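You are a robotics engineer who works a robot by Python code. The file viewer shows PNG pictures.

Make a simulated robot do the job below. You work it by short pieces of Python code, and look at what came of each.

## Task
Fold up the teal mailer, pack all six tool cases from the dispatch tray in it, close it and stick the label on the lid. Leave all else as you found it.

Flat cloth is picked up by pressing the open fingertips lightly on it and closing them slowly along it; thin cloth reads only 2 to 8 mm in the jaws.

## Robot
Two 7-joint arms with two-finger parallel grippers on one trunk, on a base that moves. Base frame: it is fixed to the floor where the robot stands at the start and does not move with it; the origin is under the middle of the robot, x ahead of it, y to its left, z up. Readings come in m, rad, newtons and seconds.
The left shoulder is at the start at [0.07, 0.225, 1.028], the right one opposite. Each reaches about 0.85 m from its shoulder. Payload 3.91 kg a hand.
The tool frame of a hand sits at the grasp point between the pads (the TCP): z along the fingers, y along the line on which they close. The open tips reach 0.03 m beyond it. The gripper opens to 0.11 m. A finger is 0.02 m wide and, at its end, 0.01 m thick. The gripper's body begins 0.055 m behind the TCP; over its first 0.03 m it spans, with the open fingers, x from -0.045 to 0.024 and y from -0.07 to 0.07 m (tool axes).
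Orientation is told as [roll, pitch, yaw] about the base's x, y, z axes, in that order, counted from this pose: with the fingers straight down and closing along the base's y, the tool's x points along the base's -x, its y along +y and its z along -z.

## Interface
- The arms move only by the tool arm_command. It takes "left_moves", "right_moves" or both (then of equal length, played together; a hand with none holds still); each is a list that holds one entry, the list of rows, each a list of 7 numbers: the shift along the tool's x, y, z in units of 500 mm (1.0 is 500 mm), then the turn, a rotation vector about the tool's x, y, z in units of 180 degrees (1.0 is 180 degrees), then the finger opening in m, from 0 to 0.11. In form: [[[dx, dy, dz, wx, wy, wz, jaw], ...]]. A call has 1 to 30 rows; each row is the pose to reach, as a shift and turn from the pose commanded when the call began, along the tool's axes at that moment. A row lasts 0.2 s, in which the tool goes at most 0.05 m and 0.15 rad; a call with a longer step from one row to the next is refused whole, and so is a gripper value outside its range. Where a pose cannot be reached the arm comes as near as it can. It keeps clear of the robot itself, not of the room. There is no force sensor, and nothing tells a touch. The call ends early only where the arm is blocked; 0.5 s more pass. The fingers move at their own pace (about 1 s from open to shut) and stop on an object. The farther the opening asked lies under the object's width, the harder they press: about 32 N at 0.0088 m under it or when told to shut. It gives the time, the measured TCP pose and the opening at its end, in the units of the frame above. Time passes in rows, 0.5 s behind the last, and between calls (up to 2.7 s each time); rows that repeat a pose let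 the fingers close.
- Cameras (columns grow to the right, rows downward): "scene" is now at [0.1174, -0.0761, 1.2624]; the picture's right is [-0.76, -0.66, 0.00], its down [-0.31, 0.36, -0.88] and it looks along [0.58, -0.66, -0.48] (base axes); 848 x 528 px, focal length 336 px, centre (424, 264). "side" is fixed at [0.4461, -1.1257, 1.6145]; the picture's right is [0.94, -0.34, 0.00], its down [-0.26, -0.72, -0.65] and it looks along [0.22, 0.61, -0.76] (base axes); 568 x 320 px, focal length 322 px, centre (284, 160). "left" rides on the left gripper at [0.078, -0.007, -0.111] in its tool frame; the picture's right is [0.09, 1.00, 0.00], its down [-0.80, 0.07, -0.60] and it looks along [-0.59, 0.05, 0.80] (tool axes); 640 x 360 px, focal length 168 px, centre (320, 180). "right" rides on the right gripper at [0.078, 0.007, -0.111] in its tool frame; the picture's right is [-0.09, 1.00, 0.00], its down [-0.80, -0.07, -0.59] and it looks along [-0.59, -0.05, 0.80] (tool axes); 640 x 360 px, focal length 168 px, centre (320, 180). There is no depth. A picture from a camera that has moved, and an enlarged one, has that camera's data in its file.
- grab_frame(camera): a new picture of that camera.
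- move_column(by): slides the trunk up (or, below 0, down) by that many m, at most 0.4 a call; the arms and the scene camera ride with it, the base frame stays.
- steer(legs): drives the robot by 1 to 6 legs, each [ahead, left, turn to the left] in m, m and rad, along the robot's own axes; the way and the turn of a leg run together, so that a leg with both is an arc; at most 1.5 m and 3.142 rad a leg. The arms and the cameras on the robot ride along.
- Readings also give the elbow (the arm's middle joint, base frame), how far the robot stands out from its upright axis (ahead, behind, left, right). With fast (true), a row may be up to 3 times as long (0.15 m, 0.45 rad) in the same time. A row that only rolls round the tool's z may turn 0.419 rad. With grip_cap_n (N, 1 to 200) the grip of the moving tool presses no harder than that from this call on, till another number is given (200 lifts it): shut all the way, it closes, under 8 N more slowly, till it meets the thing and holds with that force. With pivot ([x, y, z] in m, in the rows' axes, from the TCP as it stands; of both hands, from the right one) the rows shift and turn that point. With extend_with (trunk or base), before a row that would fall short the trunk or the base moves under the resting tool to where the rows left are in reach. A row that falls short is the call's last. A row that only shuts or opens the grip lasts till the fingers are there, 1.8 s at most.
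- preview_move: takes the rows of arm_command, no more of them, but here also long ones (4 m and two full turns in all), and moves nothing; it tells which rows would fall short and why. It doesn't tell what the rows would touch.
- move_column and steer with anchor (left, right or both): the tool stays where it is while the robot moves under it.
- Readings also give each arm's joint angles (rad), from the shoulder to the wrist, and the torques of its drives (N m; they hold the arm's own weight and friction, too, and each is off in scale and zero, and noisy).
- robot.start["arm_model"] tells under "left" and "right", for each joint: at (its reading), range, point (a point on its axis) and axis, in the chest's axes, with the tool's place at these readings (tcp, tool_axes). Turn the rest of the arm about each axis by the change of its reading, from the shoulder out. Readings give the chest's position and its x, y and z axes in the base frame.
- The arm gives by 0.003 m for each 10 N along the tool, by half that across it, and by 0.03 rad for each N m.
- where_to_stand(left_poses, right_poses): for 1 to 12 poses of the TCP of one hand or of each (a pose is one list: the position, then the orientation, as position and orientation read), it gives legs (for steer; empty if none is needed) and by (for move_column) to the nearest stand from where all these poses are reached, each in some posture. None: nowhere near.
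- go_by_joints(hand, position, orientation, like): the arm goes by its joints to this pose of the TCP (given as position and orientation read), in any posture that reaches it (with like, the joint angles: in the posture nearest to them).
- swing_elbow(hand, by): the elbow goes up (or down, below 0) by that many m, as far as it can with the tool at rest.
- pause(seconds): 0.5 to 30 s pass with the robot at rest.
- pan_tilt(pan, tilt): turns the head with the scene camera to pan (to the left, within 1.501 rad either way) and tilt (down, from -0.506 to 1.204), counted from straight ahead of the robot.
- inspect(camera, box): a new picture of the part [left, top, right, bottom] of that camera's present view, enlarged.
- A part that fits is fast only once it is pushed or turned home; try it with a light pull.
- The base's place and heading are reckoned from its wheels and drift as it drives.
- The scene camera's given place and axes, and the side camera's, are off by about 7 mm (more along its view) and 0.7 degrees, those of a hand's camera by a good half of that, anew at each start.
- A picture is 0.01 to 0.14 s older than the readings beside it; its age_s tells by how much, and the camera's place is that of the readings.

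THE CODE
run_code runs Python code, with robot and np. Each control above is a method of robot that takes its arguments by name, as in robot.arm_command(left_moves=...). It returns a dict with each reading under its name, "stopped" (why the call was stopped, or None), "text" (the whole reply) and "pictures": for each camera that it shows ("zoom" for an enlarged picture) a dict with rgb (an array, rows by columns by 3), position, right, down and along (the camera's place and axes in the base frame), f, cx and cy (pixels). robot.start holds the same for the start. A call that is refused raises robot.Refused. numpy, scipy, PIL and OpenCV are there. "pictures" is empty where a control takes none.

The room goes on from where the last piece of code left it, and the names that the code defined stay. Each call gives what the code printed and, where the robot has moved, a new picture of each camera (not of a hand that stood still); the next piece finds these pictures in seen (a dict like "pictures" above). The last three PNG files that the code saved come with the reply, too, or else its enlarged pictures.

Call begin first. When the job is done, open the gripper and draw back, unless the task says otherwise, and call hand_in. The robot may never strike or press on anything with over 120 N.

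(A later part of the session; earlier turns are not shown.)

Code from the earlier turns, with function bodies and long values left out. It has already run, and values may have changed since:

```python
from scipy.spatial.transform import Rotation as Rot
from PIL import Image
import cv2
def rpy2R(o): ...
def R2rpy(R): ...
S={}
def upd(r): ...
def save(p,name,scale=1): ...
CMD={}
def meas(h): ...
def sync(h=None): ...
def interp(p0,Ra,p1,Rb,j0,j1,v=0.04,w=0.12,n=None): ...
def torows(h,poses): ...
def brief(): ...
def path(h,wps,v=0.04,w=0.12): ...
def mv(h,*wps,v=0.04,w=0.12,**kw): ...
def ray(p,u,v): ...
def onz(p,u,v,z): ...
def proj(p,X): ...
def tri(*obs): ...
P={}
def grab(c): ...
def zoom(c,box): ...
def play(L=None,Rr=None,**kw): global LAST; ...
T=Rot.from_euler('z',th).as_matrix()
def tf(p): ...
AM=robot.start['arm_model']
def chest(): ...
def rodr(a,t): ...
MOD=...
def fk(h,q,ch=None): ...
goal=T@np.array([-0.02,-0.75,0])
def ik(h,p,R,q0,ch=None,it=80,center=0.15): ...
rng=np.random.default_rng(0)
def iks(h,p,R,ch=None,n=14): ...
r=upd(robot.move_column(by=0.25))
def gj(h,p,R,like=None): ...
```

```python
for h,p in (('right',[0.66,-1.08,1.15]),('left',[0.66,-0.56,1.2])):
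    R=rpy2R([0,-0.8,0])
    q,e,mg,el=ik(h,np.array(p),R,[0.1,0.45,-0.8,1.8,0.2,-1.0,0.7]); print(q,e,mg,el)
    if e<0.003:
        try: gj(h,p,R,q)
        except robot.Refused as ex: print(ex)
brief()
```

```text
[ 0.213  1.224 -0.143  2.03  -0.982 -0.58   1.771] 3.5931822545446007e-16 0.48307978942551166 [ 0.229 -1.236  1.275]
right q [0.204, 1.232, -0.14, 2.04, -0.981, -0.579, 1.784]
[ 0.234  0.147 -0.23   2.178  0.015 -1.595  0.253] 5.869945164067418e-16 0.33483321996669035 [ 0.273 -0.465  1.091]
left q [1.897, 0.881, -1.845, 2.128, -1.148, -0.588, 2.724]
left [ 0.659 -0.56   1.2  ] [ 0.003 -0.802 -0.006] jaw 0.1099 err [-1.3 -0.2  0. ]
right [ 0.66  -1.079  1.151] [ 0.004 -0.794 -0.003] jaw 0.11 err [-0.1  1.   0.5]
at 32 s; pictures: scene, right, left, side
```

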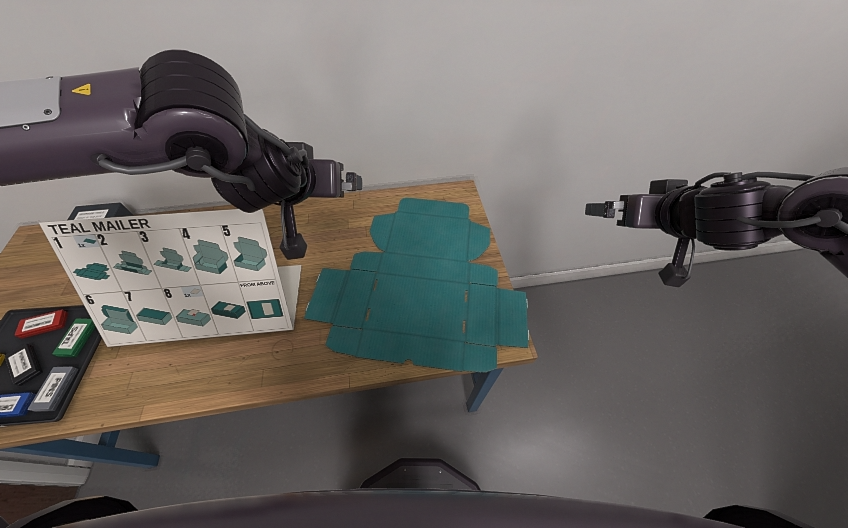

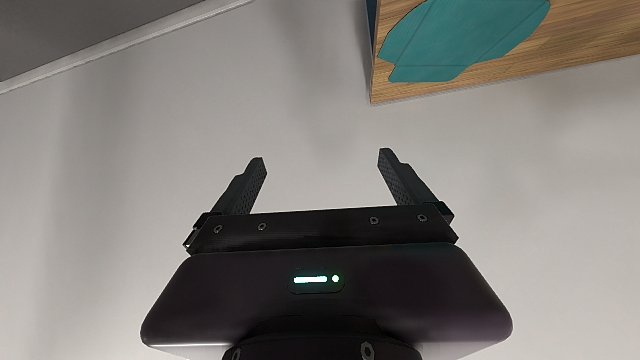

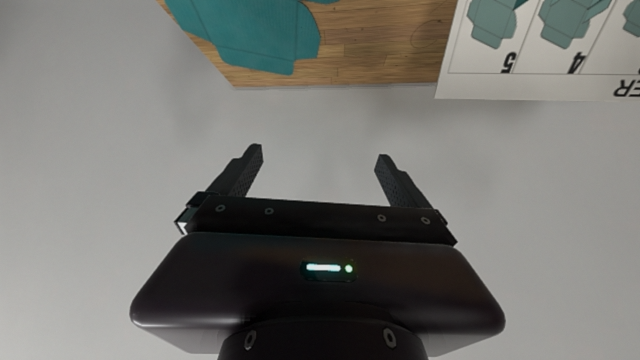

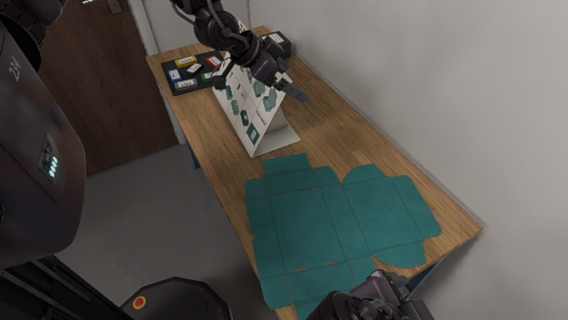

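```python
def ortho(p,c,ang,z,half=(0.32,0.32),res=0.0006,grid=0.05):
    # up in picture = local +x, left = local +y
    H=int(2*half[0]/res);W=int(2*half[1]/res)
    xs=half[0]-np.arange(H)*res; ys=half[1]-np.arange(W)*res
    X,Y=np.meshgrid(xs,ys,indexing='ij')
    ca,sa=np.cos(ang),np.sin(ang)
    Pw=np.stack([c[0]+ca*X-sa*Y,c[1]+sa*X+ca*Y,np.full_like(X,z)],-1)
    uv=proj(p,Pw).astype(np.float32)
    im=cv2.remap(np.ascontiguousarray(p['rgb']).astype(np.uint8),uv[...,0]-0.5,uv[...,1]-0.5,cv2.INTER_CUBIC)
    if grid:
        for g in np.arange(-1,1.001,grid):
            i=int(round((half[0]-g)/res)); j=int(round((half[1]-g)/res))
            if 0<=i<H: cv2.line(im,(0,i),(10,i),(255,255,0),1); cv2.putText(im,'%d'%round(g*1000),(12,i+4),0,0.4,(255,255,0),1)
            if 0<=j<W: cv2.line(im,(j,0),(j,10),(255,255,0),1); cv2.putText(im,'%d'%round(g*1000),(j-14,24),0,0.4,(255,255,0),1)
    return im
P['m0']=zoom('scene',[280,185,560,385]); save(P['m0'],'a.png')
P['sd']=zoom('side',[220,130,500,320])
im=ortho(P['m0'],(0.68,-0.72),-0.125,0.793); Image.fromarray(im).save('b.png')
im=ortho(P['sd'],(0.68,-0.72),-0.125,0.793); Image.fromarray(im).save('c.png')
```

```text
at 32 s; pictures: a.png, b.png, c.png
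```

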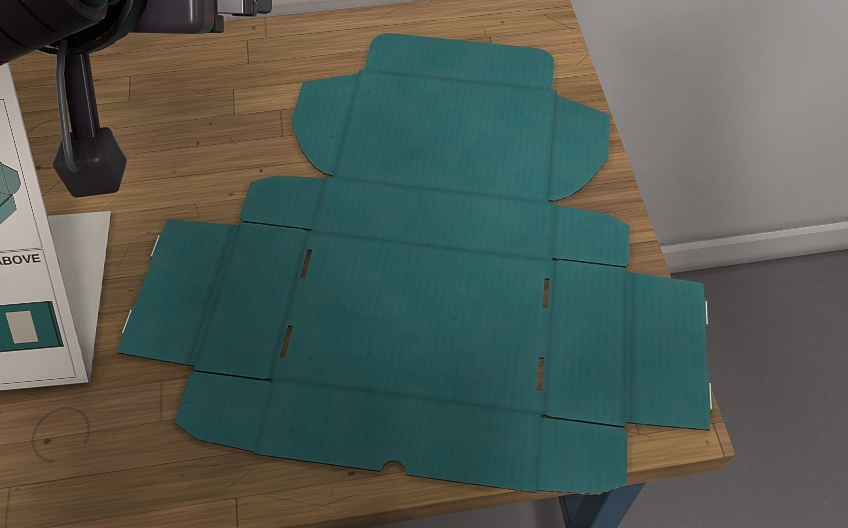

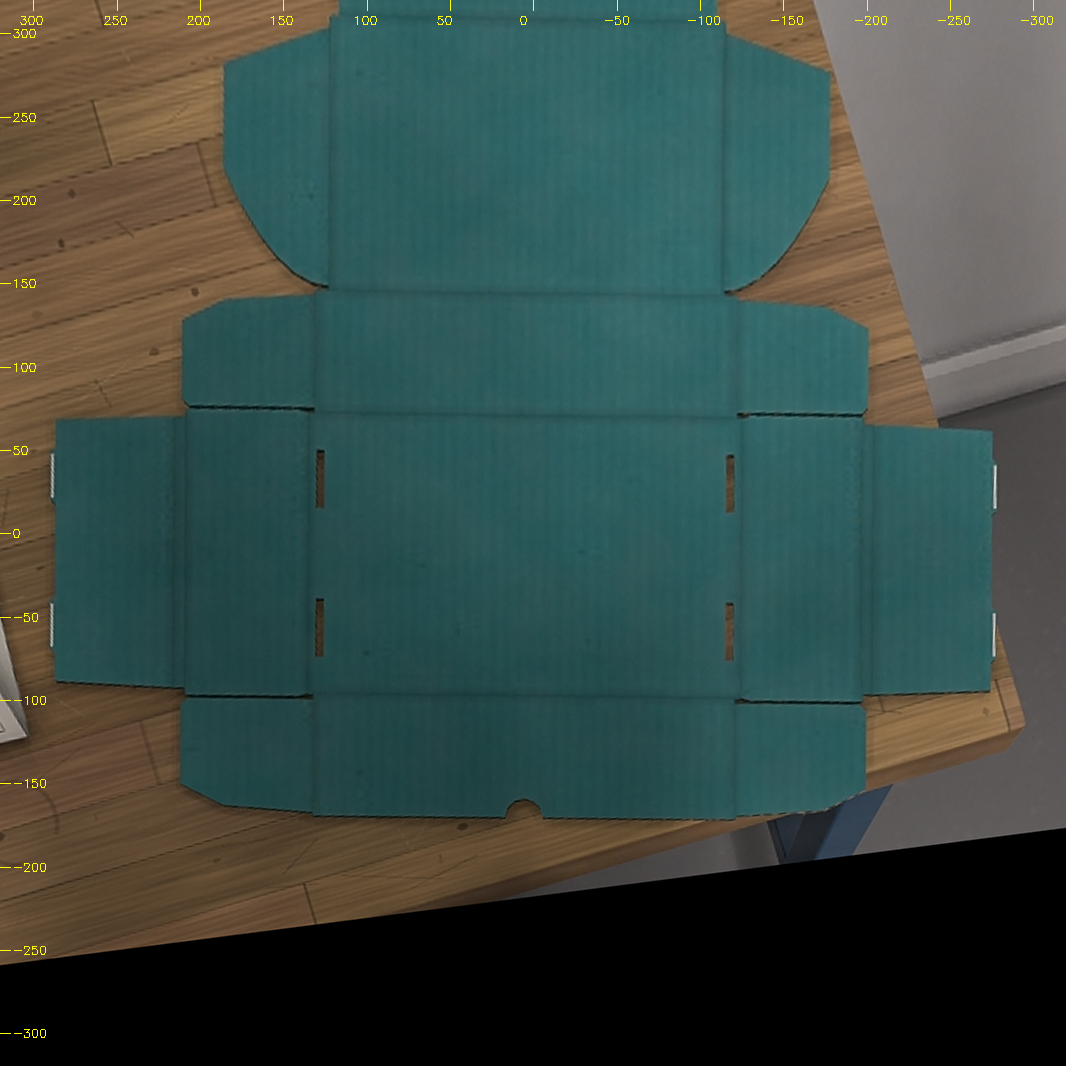

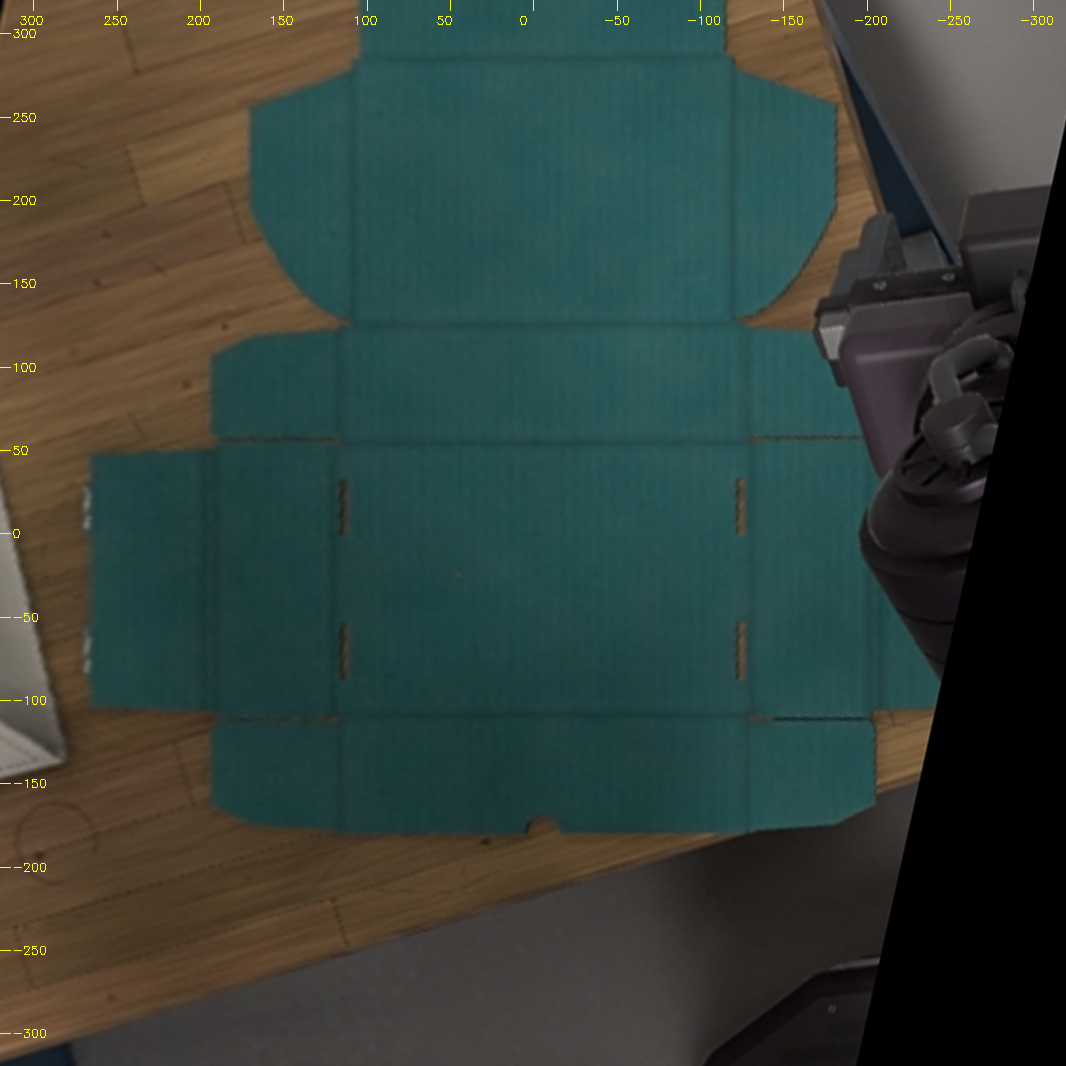

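```python
def qs():
    print('qL',np.array(S['left_joint angles']),'qR',np.array(S['right_joint angles']))
mv('left',([0.66,-0.38,1.25],))
CAL=[]
def calshot(h):
    p=zoom(h,[130,0,510,214]); CAL.append((h,p))
for p,o in (([0.62,-0.80,0.98],[0,-0.1,0]),([0.60,-0.82,0.93],[0,0,0.7]),([0.68,-0.80,0.95],[0,0,1.4]),([0.66,-0.68,0.95],[0,-0.2,-0.7]),([0.55,-0.7,0.92],[0.3,-0.3,0]),([0.70,-0.78,1.0],[-0.3,0,0])):
    ok=mv('right',(p,rpy2R(o))); qs(); 
    robot.pause(seconds=0.5)
    calshot('right')
    if not ok: break
save(CAL[0][1],'a.png'); save(CAL[2][1],'b.png')
```

```text
qL [ 1.951  1.449 -1.733  2.08  -1.07  -0.316  2.119] qR [ 1.197  0.394 -1.468  1.424 -1.407 -0.422  2.545]
qL [ 1.95   1.449 -1.737  2.08  -1.066 -0.318  2.115] qR [ 1.285  0.396 -1.756  1.382 -1.227 -0.206  1.843]
qL [ 1.951  1.449 -1.735  2.082 -1.068 -0.318  2.119] qR [ 1.4    0.164 -1.874  0.983 -1.196  0.038  1.026]
qL [ 1.953  1.445 -1.733  2.082 -1.072 -0.318  2.122] qR [ 1.161 -0.182 -1.41   0.679 -1.365 -0.628  3.049]
qL [ 1.951  1.447 -1.735  2.079 -1.066 -0.316  2.117] qR [ 0.986  0.447 -1.595  1.672 -0.827 -0.639  2.407]
qL [ 1.951  1.445 -1.735  2.084 -1.068 -0.319  2.122] qR [ 1.429 -0.276 -2.023  0.403 -1.471  0.096  2.295]
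at 52 s; pictures: scene, right, left, side, a.png, b.png
```

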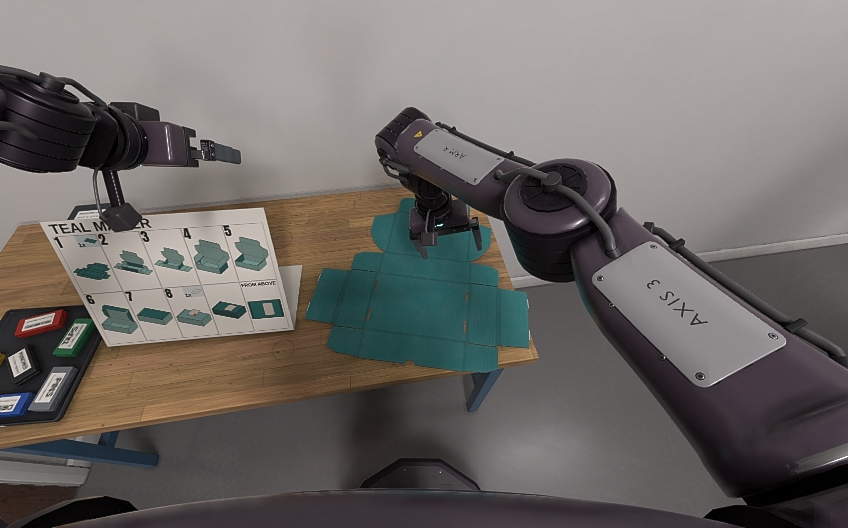

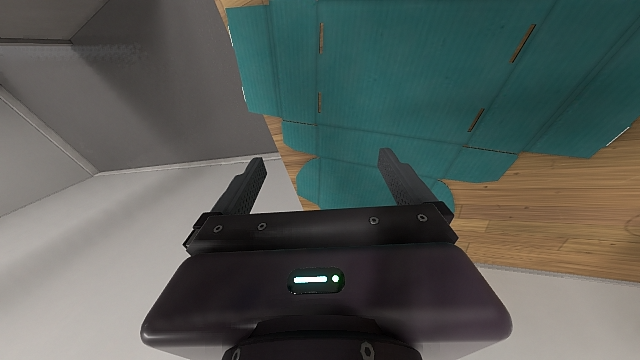

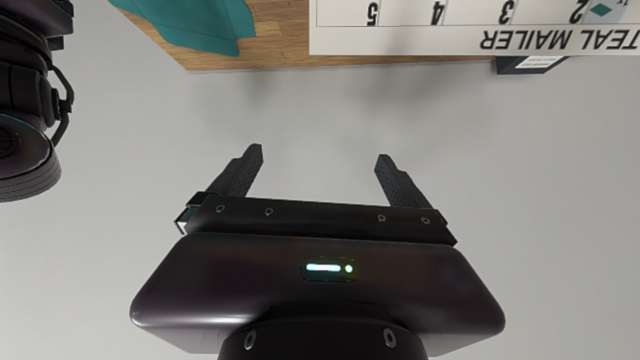

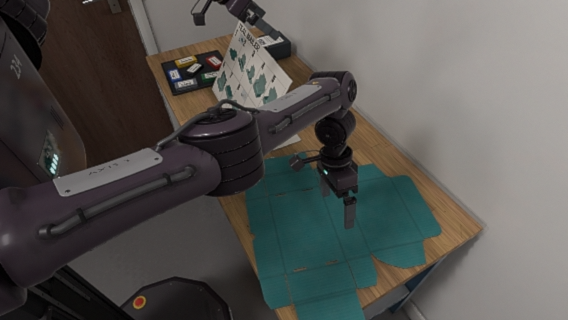

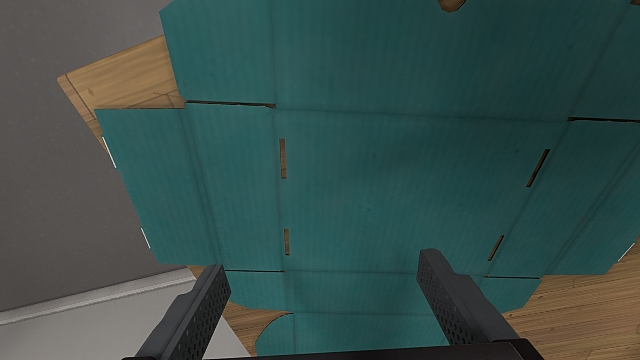

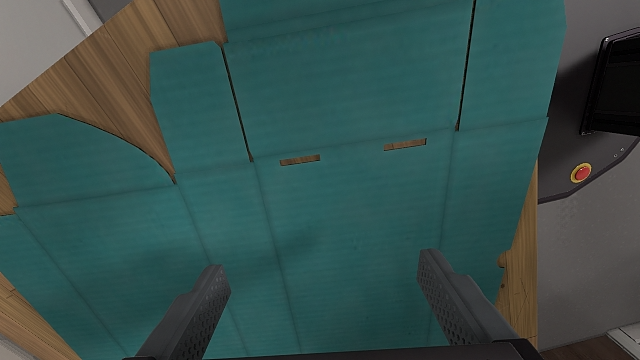

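```python
mv('right',([0.62,-1.05,1.05],rpy2R([0,-0.4,0])))
ok=mv('left',([0.64,-0.62,1.2],),([0.60,-0.66,1.0],rpy2R([0,-0.2,0])))
qs()
for p,o in (([0.62,-0.68,0.97],[0,-0.1,0]),([0.60,-0.70,0.93],[0,-0.1,0.7]),([0.63,-0.66,0.94],[0,0,-0.5]),([0.55,-0.72,0.92],[-0.3,-0.3,0]),([0.66,-0.70,0.95],[0,-0.1,1.3])):
    if not ok: break
    ok=mv('left',(p,rpy2R(o))); qs(); 
    robot.pause(seconds=0.5)
    calshot('left')
save(CAL[-1][1],'a.png')
```

```text
qL [ 1.499  0.412 -1.89   1.662 -1.161 -0.293  2.794] qR [ 1.574  1.23  -1.873  1.909 -0.956 -0.339  2.168]
qL [ 1.435  0.288 -1.885  1.407 -1.15  -0.164  2.686] qR [ 1.574  1.23  -1.873  1.911 -0.958 -0.34   2.169]
NOTE: None ['left hand out of reach, approached as far as the arm can: row 6 (row 6: joint 5, 7 at its end (1 is at the shoulder); short by 0.006 m and 0.087 rad)']
qL [ 0.946  0.201 -1.241  1.196 -1.468 -0.731  3.03 ] qR [ 1.576  1.23  -1.871  1.909 -0.96  -0.339  2.169]
at 63 s; pictures: scene, right, left, side, a.png
```

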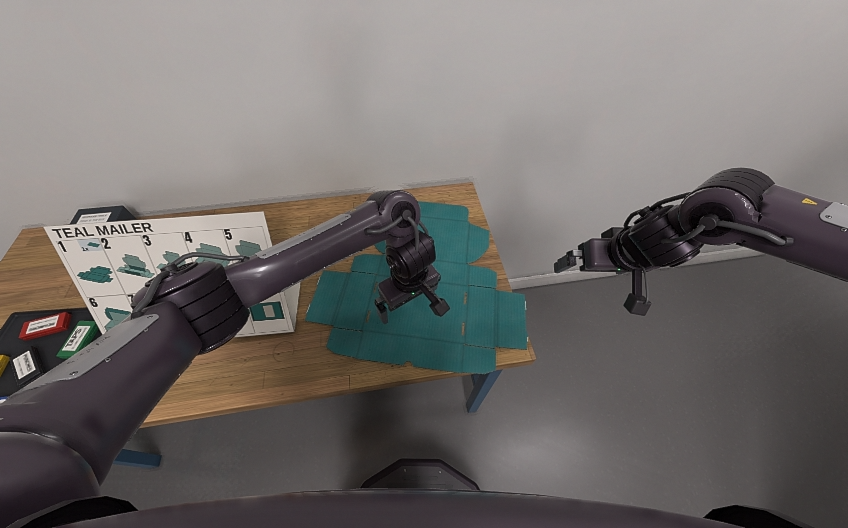

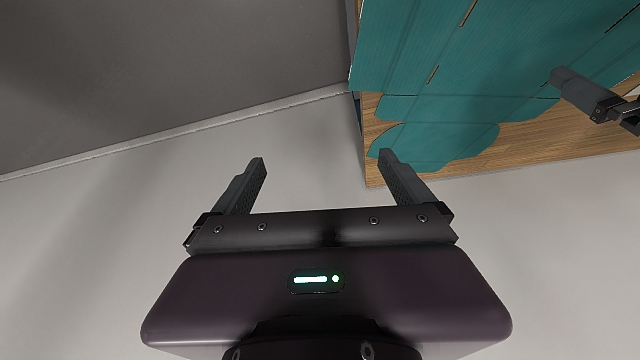

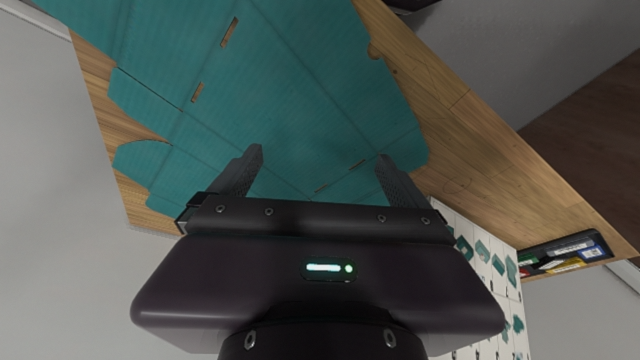

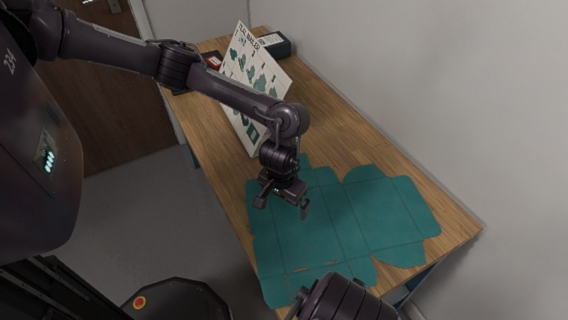

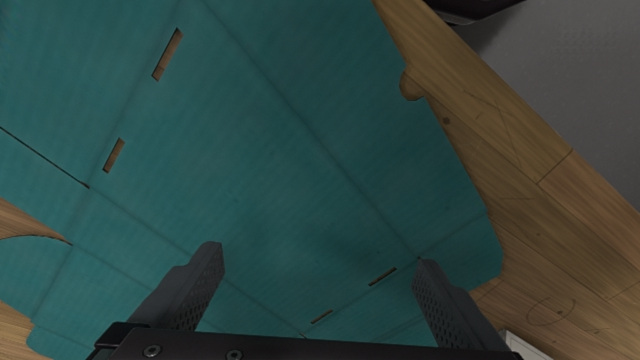

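```python
ok=True
for p,o in (([0.63,-0.68,0.94],[0,0,-0.6]),([0.66,-0.66,0.95],[0,0,-1.4]),([0.56,-0.72,0.93],[-0.2,-0.3,-0.2])):
    if not ok: break
    ok=mv('left',(p,rpy2R(o))); qs(); 
    robot.pause(seconds=0.5)
    calshot('left')
ref=P['m0']; c0=(0.68,-0.72); a0=-0.125; res=0.0006; half=(0.32,0.32)
def pix2w(j,i,z=0.792):
    X=half[0]-i*res; Y=half[1]-j*res
    return np.array([c0[0]+np.cos(a0)*X-np.sin(a0)*Y,c0[1]+np.sin(a0)*X+np.cos(a0)*Y,z])
def feat(im):
    im=im.astype(np.float32); g=(im[...,0]-im[...,1])/(im.sum(-1)+30)*255
    return cv2.GaussianBlur(g,(0,0),1.5)
Ri=ortho(ref,c0,a0,0.792,grid=0); Fr=feat(Ri)
# hand-picked features (pixel in the rectified picture)
FP=[(320,451),(320,506),(320,600),(320,656),(730,456),(730,511),(729,604),(729,659),(524,805),(325,285),(728,290),(183,320),(868,328),(181,785),(866,790),(224,65),(830,72),(187,415),(866,425),(185,690),(864,695),(56,420),(56,682)]
OBS=[]
allp=CAL+[('side',P['sd'])]
for k,(h,p) in enumerate(allp):
    im=ortho(p,c0,a0,0.792,grid=0); F=feat(im); valid=(im.sum(-1)>0)
    n=0
    for fi,(j,i) in enumerate(FP):
        w=22;s=34 
        if i-w-s<0 or j-w-s<0: continue
        t=Fr[i-w:i+w+1,j-w:j+w+1]; a=F[i-w-s:i+w+s+1,j-w-s:j+w+s+1]
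        m=cv2.matchTemplate(a,t,cv2.TM_CCOEFF_NORMED); _,mx,_,loc=cv2.minMaxLoc(m)
        ii,jj=i+loc[1]-s,j+loc[0]-s
        if mx>0.85 and valid[ii-w:ii+w,jj-w:jj+w].all() and 0<loc[0]<2*s and 0<loc[1]<2*s:
            OBS.append((k,fi,proj(p,pix2w(jj,ii)),(loc[0]-s,loc[1]-s))); n+=1
    print(k,h,n,[o[3] for o in OBS if o[0]==k])
```

```text
qL [ 1.192  0.222 -1.576  1.114 -1.321 -0.293  1.822] qR [ 1.574  1.23  -1.871  1.911 -0.958 -0.339  2.169]
qL [ 1.307  0.202 -1.737  1.026 -1.251 -0.11   0.995] qR [ 1.573  1.23  -1.873  1.909 -0.956 -0.34   2.168]
qL [ 0.946  0.508 -1.497  1.665 -0.93  -0.613  2.173] qR [ 1.574  1.23  -1.871  1.908 -0.96  -0.337  2.168]
0 right 13 [(1, 1), (2, 1), (1, -3), (2, -3), (2, -4), (3, -3), (1, -3), (2, 4), (-1, -4), (3, 4), (-1, -1), (3, -5), (3, 5)]
1 right 8 [(-6, 1), (-6, -1), (-5, -1), (-5, 0), (-6, 3), (-6, -4), (-7, 6), (-3, -2)]
2 right 8 [(-9, 11), (-9, 12), (-8, 12), (-8, 12), (-8, 15), (-10, 10), (-9, 9), (-8, 9)]
3 right 7 [(18, 5), (18, 4), (19, -2), (16, 6), (21, -3), (15, 5), (23, -1)]
4 right 8 [(-1, -9), (6, -11), (-8, -10), (-4, -8), (-4, -3), (-3, -7), (-4, -4), (-6, -4)]
5 right 9 [(3, 2), (4, 1), (4, 0), (4, 0), (6, 8), (2, 2), (2, 0), (0, 2), (2, -1)]
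6 left 17 [(6, 13), (6, 12), (8, 11), (8, 10), (3, 6), (4, 5), (5, 5), (5, 4), (4, 14), (6, 16), (3, 3), (11, 11), (2, 3), (11, 12), (5, 1), (9, 21), (12, 14)]
7 left 10 [(-1, 9), (-1, 8), (1, 9), (1, 7), (-1, 2), (0, 2), (1, 2), (2, 5), (-2, 2), (2, 9)]
8 left 11 [(8, 11), (9, 10), (10, 10), (7, 13), (8, 3), (10, 6), (7, 14), (8, 14), (11, 12), (9, 0), (10, 16)]
9 left 9 [(16, 16), (16, 15), (17, 13), (17, 13), (14, 5), (17, 10), (13, 19), (17, 20), (17, 19)]
10 left 13 [(7, 1), (8, 0), (8, -6), (8, -8), (10, -6), (10, -7), (10, -2), (11, -11), (3, 24), (9, -13), (13, -21), (5, 2), (12, -8)]
11 side 15 [(24, 30), (24, 29), (25, 25), (25, 23), (10, 23), (11, 24), (11, 19), (11, 19), (18, 17), (8, 28), (31, 21), (10, 6), (5, 32), (31, 23), (8, 15)]
at 72 s; pictures: scene, left, side, 070_zoom.png, 073_zoom.png, 076_zoom.png
```

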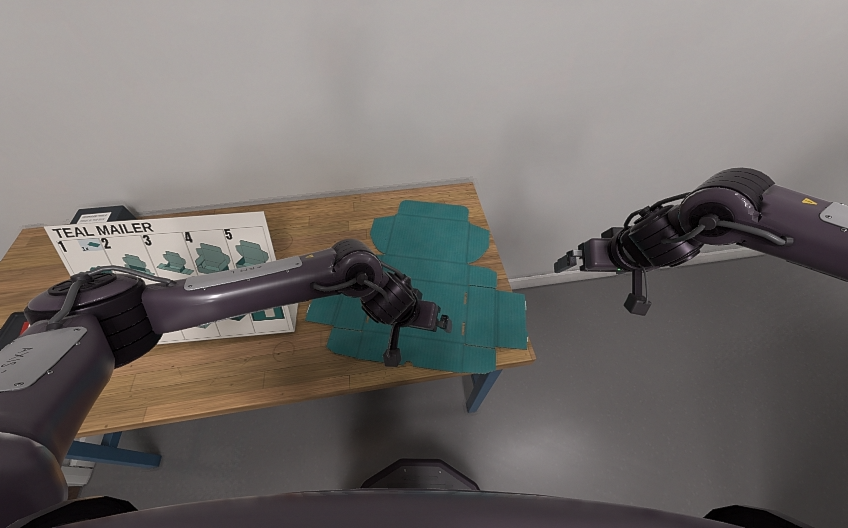

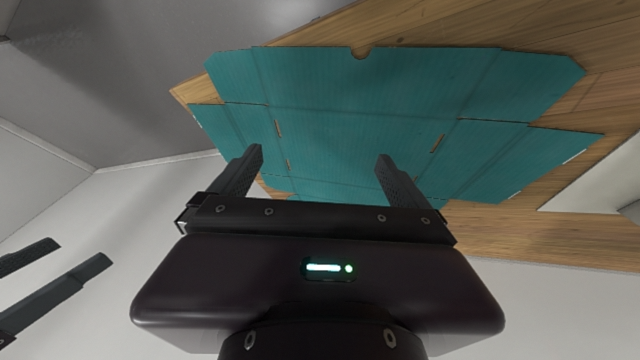

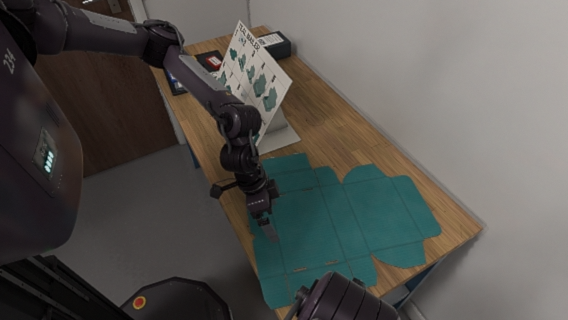

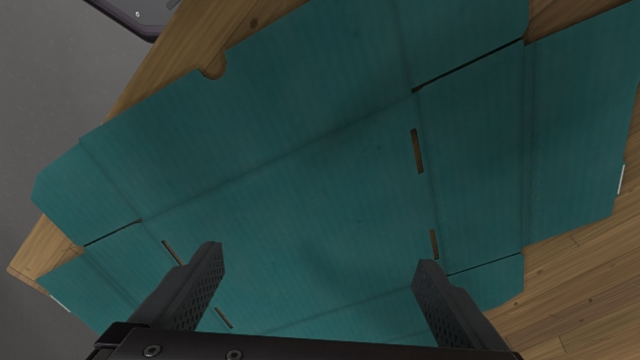

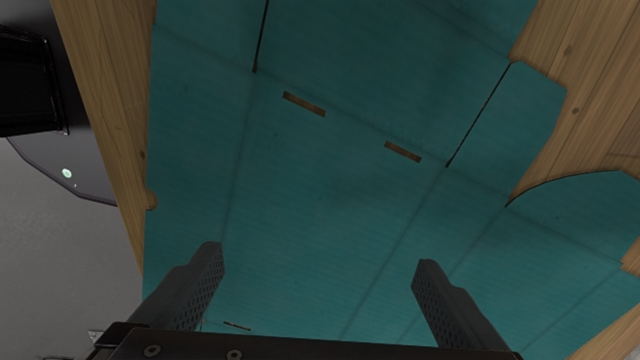

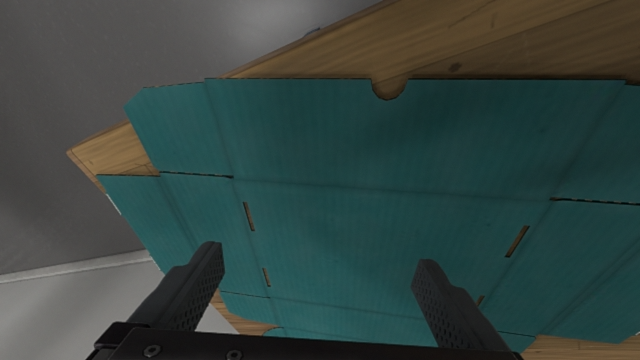

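```python
from scipy.optimize import least_squares
def corr(p,d):
    A=np.array([p['right'],p['down'],p['along']]).T
    A2=A@Rot.from_rotvec(d[3:6]).as_matrix()
    q=dict(p); q['position']=np.array(p['position'])+A@d[:3]; q['right'],q['down'],q['along']=A2.T; return q
allp2=allp+[('scene',ref)]
OB2=[(k,fi,uv) for k,fi,uv,_ in OBS]+[(len(allp),fi,proj(ref,pix2w(j,i))) for fi,(j,i) in enumerate(FP)]
names=['left','right','scene','side']; nF=len(FP); nS=len(CAL)
def unpack(x): return {n:x[6*i:6*i+6] for i,n in enumerate(names)},x[24],x[25:25+2*nF].reshape(-1,2),x[25+2*nF:].reshape(-1,6)
def resid(x):
    D,z,XY,N=unpack(x); out=[]
    cams=[corr(p,D[h]+(N[k] if k<nS else 0)) for k,(h,p) in enumerate(allp2)]
    for k,fi,uv in OB2:
        X=np.r_[XY[fi],z]; c=cams[k]
        out+=list((proj(c,X)-uv)*np.linalg.norm(X-c['position'])/c['f']/0.0006)
    for n in names:
        s=[0.003]*3+[0.006]*3 if n in('left','right') else ([0.006]*3+[0.01]*3 if n=='scene' else [0.02]*3+[0.02]*3)
        out+=list(D[n]/s)
    out+=list((N/np.array([0.0006]*3+[0.002]*3)).ravel())
    return np.array(out)
x0=np.r_[np.zeros(24),0.792,np.array([pix2w(j,i)[:2] for j,i in FP]).ravel(),np.zeros(6*nS)]
sol=least_squares(resid,x0,loss='soft_l1',x_scale=0.003,max_nfev=40)
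DC,zM,XY,N=unpack(sol.x); DC={k:v.copy() for k,v in DC.items()}
print(zM,{k:np.round(v*1000,1) for k,v in DC.items()}); print(np.round(N*1000,1)); rr=resid(sol.x)[:2*len(OB2)]; print(np.median(np.abs(rr))*0.6,np.abs(rr).max()*0.6)
print(XY)
```

```text
0.8024458697056234 {'left': array([-1.1,  1.7, -3.1,  3. ,  0.7, -0.2]), 'right': array([-0.6, -2.7, -3.8, -0.9,  2.8, -4.7]), 'scene': array([ -0.9,  -2.5,  14.4,  -8. ,   2.1, -15.7]), 'side': array([11.8, -0.2, -1.5, 11.9, -7.9, -1.4])}
[[ 0.   0.  -0.6  0.   0.7 -1.1]
 [ 0.3  0.1  0.5 -0.5  0.3  0.5]
 [ 0.1 -0.2  0.7 -0.2  0.1  0.5]
 [ 0.3 -0.2 -0.2  0.7  0.7  0.3]
 [-0.3  0.2  0.2 -0.9 -1.2 -0.3]
 [-0.4 -0.1 -1.   0.7 -0.4 -0.4]
 [-0.3  1.   0.4 -0.5 -0.4  0.1]
 [ 0.1 -0.9 -0.4  1.4  0.8 -0.3]
 [-0.2  0.2  0.5 -1.2 -1.9 -0.8]
 [ 0.1  0.1 -0.6 -0.2  1.2  0.2]
 [ 0.2 -0.3 -0.1  0.8  0.1  0.8]]
0.16357403779081245 8.623170107578792
[[ 0.731 -0.605]
 [ 0.7   -0.602]
 [ 0.646 -0.595]
 [ 0.614 -0.592]
 [ 0.703 -0.842]
 [ 0.671 -0.838]
 [ 0.618 -0.832]
 [ 0.586 -0.828]
 [ 0.515 -0.699]
 [ 0.826 -0.619]
 [ 0.799 -0.851]
 [ 0.815 -0.535]
 [ 0.768 -0.93 ]
 [ 0.548 -0.503]
 [ 0.508 -0.899]
 [ 0.958 -0.576]
 [ 0.918 -0.925]
 [ 0.76  -0.531]
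 [ 0.713 -0.922]
 [ 0.602 -0.512]
 [ 0.557 -0.904]
 [ 0.765 -0.456]
 [ 0.615 -0.438]]
at 72 s; pictures: none, as the robot has not moved
```

```python
def grab(c): return corr(robot.grab_frame(camera=c)['pictures'][c],DC[c])
def zoom(c,box): return corr(robot.inspect(camera=c,box=list(map(int,box)))['pictures']['zoom'],DC[c])
refc=corr(ref,DC['scene'])
sl=XY[:8]; cM=sl.mean(0); d=(sl[:4].mean(0)-sl[4:].mean(0)); aM=np.arctan2(d[1],d[0])-np.pi/2
print(cM,aM,np.linalg.norm(d))
im=ortho(refc,cM+0.11*np.array([np.cos(aM),np.sin(aM)]),aM,0.8025,half=(0.3,0.3),res=0.0005); Image.fromarray(im).save('a.png')
Rl=rpy2R([0,0,-0.8])
mv('left',([0.62,-0.68,0.90],Rl,0.0),([0.62,-0.68,0.845],))
for z in (0.840,0.837,0.835,0.833,0.831,0.829,0.827):
    mv('left',([0.62,-0.68,z],)); print(z,S['left_position'],np.array(S['left_joint torques']))
mv('left',([0.62,-0.68,0.86],))
```

```text
[ 0.659 -0.717] -0.11862400368241688 0.23786542152978157
0.84 [0.6201, -0.6821, 0.8392] [21.7  -2.5   4.33  1.96  0.13  0.01 -0.01]
0.837 [0.6214, -0.6809, 0.8359] [21.89 -2.52  4.41  2.35  0.1  -0.08 -0.01]
0.835 [0.6203, -0.6808, 0.8336] [22.74 -2.66  4.58  1.75 -0.05  0.04 -0.07]
0.833 [0.6211, -0.681, 0.832] [20.32 -2.12  4.05  2.48 -0.06  0.09  0.06]
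0.831 [0.621, -0.681, 0.832] [17.72 -1.27  3.29  0.99 -0.14  0.1  -0.12]
0.829 [0.6211, -0.681, 0.8319] [15.5  -2.5   2.89  1.36  0.87  0.22 -0.02]
0.827 [0.621, -0.681, 0.8319] [13.96 -2.95  2.58  1.    1.05  0.4  -0.16]
at 78 s; pictures: scene, left, side, a.png
```

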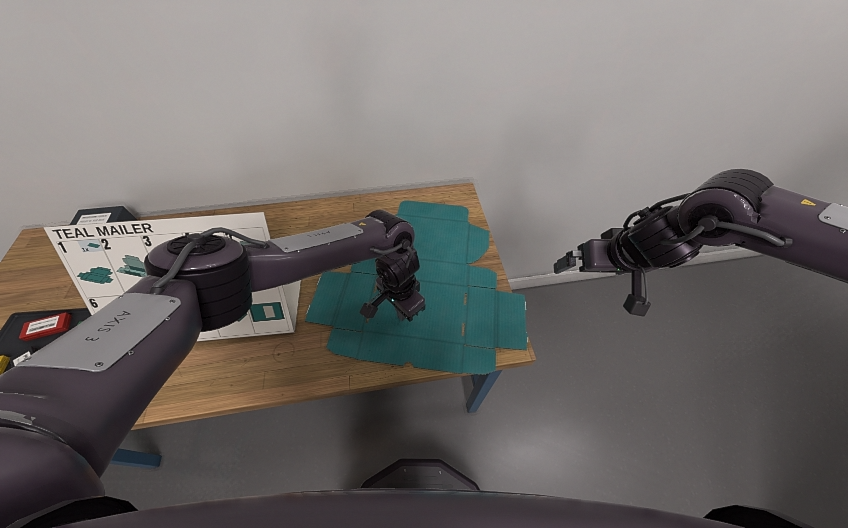

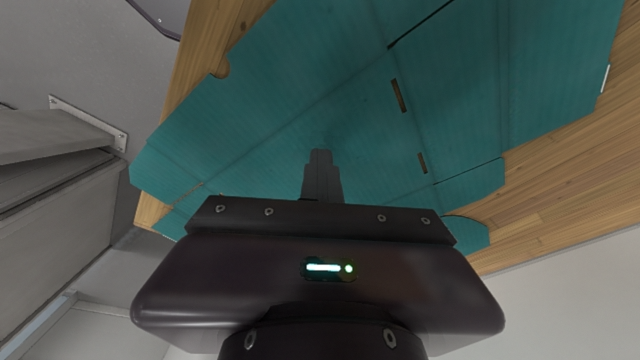

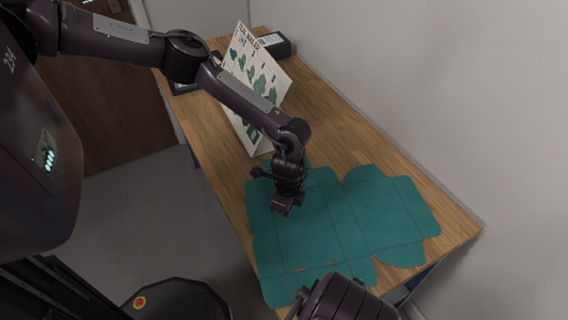

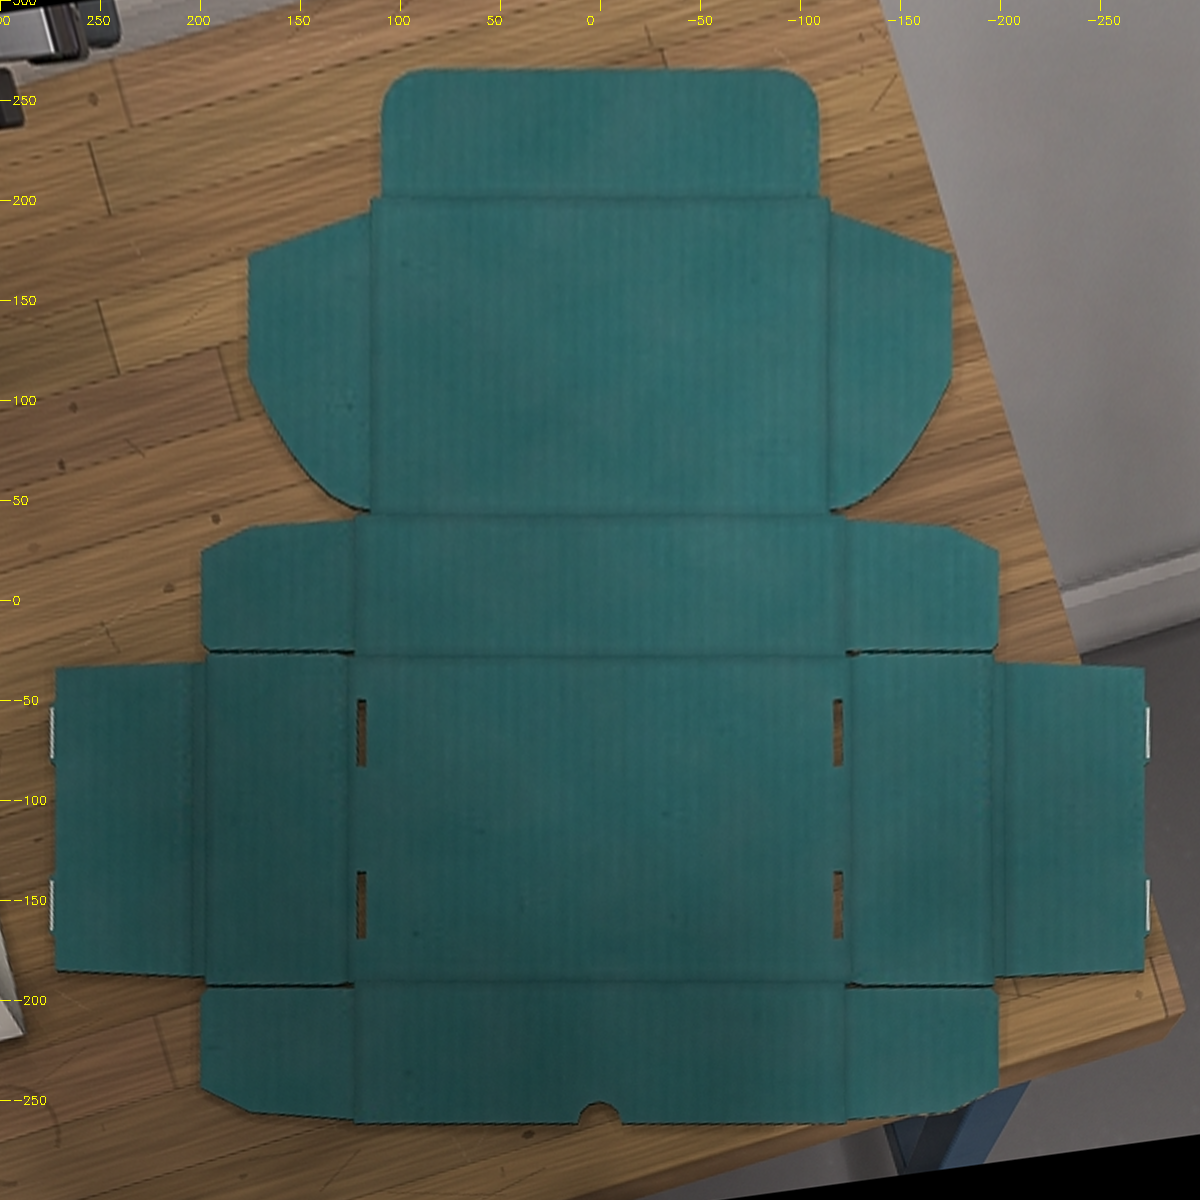

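```python
ZB=0.802; ZT=0.7995
for n,(u,v) in dict(FR=(733,453),F1=(40,527),F2=(500,477),R1=(572,0),R2=(662,250)).items(): print(n,np.round(onz(refc,u,v,ZT),4))
def planeview(p,o,ex,ey,ext,res=0.0004):
    xs=np.arange(ext[0],ext[1],res); ys=np.arange(ext[2],ext[3],res)
    X,Y=np.meshgrid(xs,ys); Pw=np.array(o)+X[...,None]*ex+Y[...,None]*ey
    uv=proj(p,Pw).astype(np.float32)
    im=cv2.remap(np.ascontiguousarray(p['rgb']).astype(np.uint8),uv[...,0]-0.5,uv[...,1]-0.5,cv2.INTER_CUBIC)
    for g in np.arange(-0.4,0.4,0.02):
        j=int(round((g-ext[0])/res)); i=int(round((g-ext[2])/res))
        if 0<=j<im.shape[1]: cv2.line(im,(j,0),(j,8),(255,255,0),1); cv2.putText(im,'%d'%round(g*1000),(j-14,20),0,0.35,(255,255,0),1)
        if 0<=i<im.shape[0]: cv2.line(im,(0,i),(8,i),(255,255,0),1); cv2.putText(im,'%d'%round(g*1000),(10,i+4),0,0.35,(255,255,0),1)
    return im
def zoomat(X,halfw,cam='scene'):
    g=grab(cam); u,v=proj(g,X); H,W=g['rgb'].shape[:2]; hh=halfw*H/W
    u=np.clip(u,halfw,W-halfw); v=np.clip(v,hh,H-hh)
    return zoom(cam,[u-halfw,v-hh,u+halfw,v+hh])
def axes(z,y):
    z=np.array(z,float);z/=np.linalg.norm(z); y=np.array(y,float); y-=z*(y@z); y/=np.linalg.norm(y); return np.array([np.cross(y,z),y,z]).T
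mv('left',([0.58,-0.62,0.92],))
cam=grab('scene')['position']; pt=np.array([0.62,-0.84,1.02]); vd=(pt-[0,0.06,0]-cam); vd/=np.linalg.norm(vd)
zt=np.array([0,1.,0]); zt-=vd*(zt@vd)
Ra=axes(zt,-vd)
print(Ra)
ok=mv('right',(pt,Ra,0.0)); qs(); robot.pause(seconds=1)
p,R=meas('right'); z=zoomat(p-0.08*R[:,2],110)
Image.fromarray(planeview(z,p,R[:,2],R[:,0],(-0.26,0.05,-0.09,0.14))).save('a.png')
Rb=Ra@Rot.from_euler('z',-np.pi/2).as_matrix(); print(Rb)
ok=mv('right',(pt,Rb,0.0)); qs()
p,R=meas('right'); z=zoomat(p-0.08*R[:,2],110)
Image.fromarray(planeview(z,p,R[:,2],R[:,1],(-0.26,0.05,-0.11,0.11))).save('b.png')
```

```text
FR [ 0.532 -0.996  0.799]
F1 [ 0.459 -0.407  0.799]
F2 [ 0.507 -0.79   0.799]
R1 [ 1.109 -0.897  0.799]
R2 [ 0.742 -0.961  0.799]
[[-0.837 -0.529  0.136]
 [-0.     0.249  0.969]
 [-0.546  0.811 -0.208]]
qL [ 1.148  0.475 -1.639  1.428 -1.246 -0.333  1.682] qR [ 1.031  0.922 -1.778  1.442  0.08   0.817  1.934]
[[ 0.529 -0.837  0.136]
 [-0.249  0.     0.969]
 [-0.811 -0.546 -0.208]]
qL [ 1.15   0.476 -1.637  1.431 -1.25  -0.333  1.684] qR [ 1.236  0.859 -2.15   1.422  0.445  0.784  0.606]
at 88 s; pictures: scene, right, left, side, a.png, b.png
```

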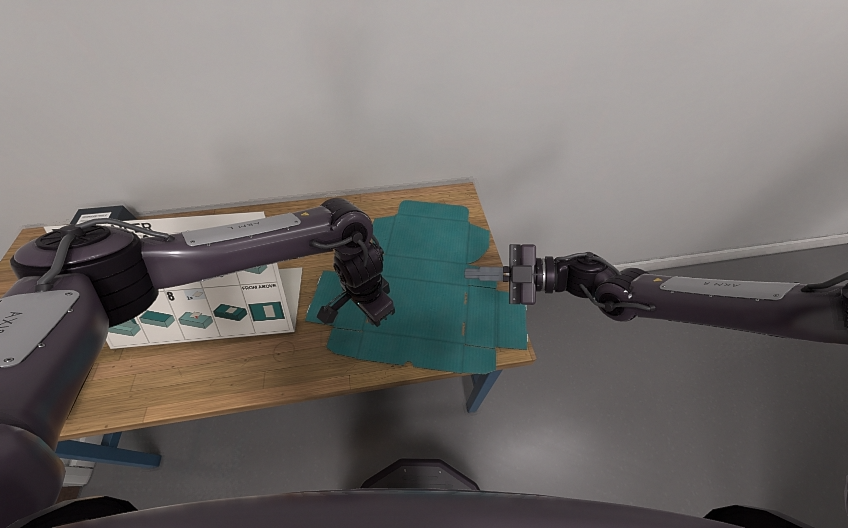

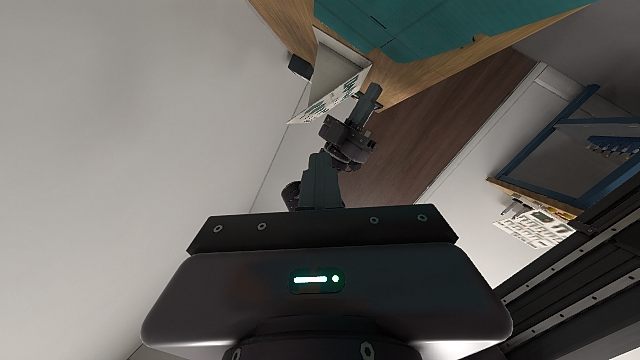

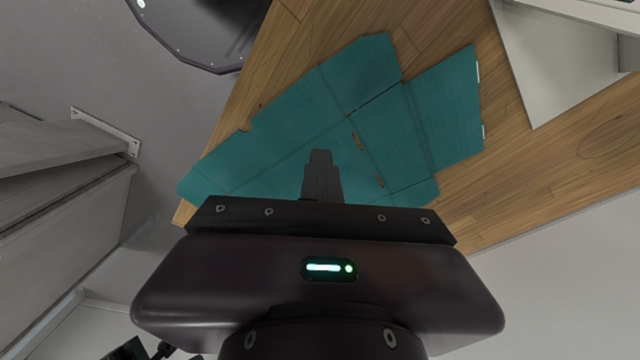

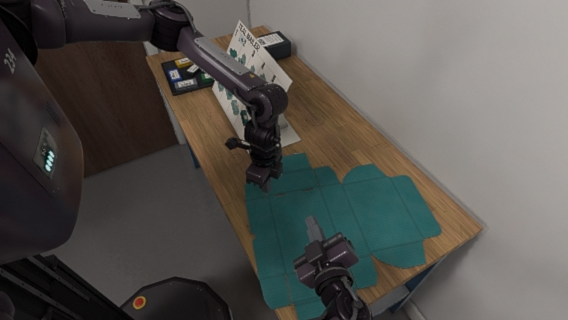

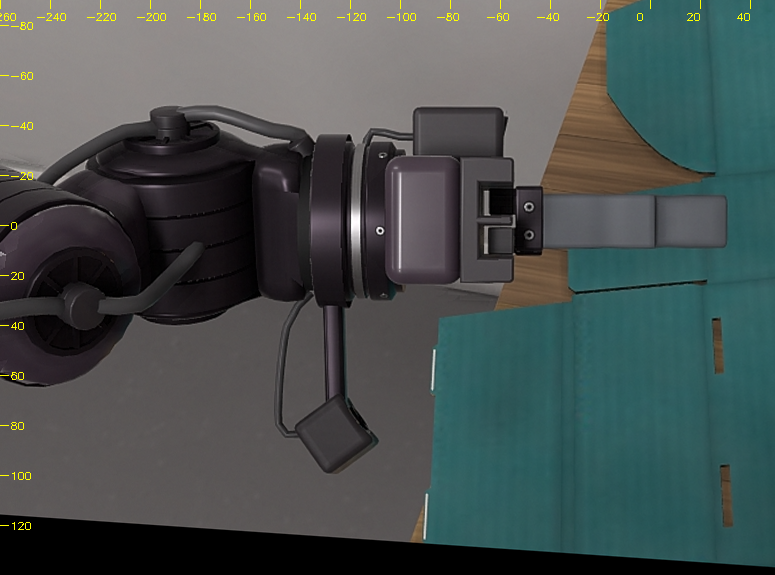

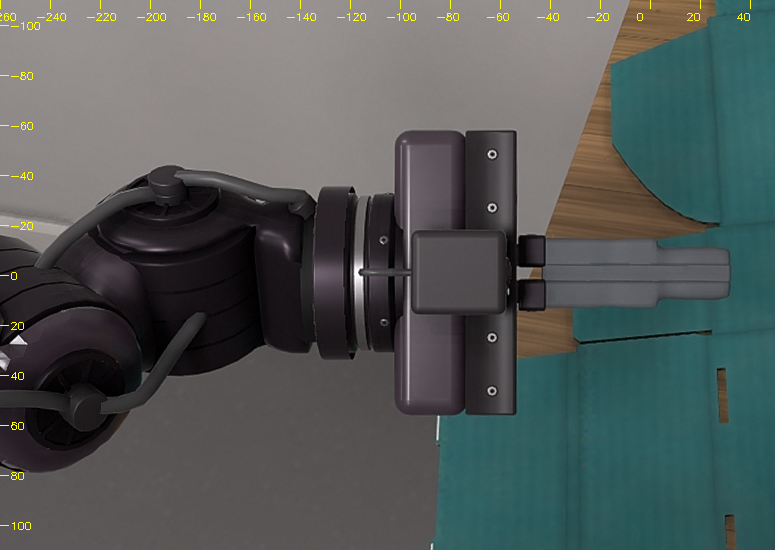

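```python
mv('right',([0.62,-1.0,1.12],rpy2R([0,-0.3,0.8])))
mv('left',([0.58,-0.62,1.10],))
th=0.170; T=Rot.from_euler('z',th).as_matrix()
x,y,hd=S['robot x, y, heading']; g=T@np.array([0.01,-0.95,0]); dl=Rot.from_euler('z',-hd).apply([g[0]-x,g[1]-y,0]); print(dl)
upd(robot.steer(legs=[[float(dl[0]),float(dl[1]),0],[0,0,th-hd]])); upd(robot.move_column(by=-0.11)); sync(); print(S['robot x, y, heading'],S['chest position']); brief()
upd(robot.pan_tilt(pan=0,tilt=0.95))
```

```text
[ 0.055 -0.203  0.   ]
[0.1721, -0.9311, 0.171] [0.1771, -0.9358, 1.2834]
left [ 0.611 -0.751  0.99 ] [ 0.     0.001 -0.628] jaw 0.0 err [0. 0. 0.]
right [ 0.714 -1.115  1.01 ] [ 0.004 -0.301  0.966] jaw 0.0002 err [0. 0. 0.]
at 99 s; pictures: scene, right, left, side
```

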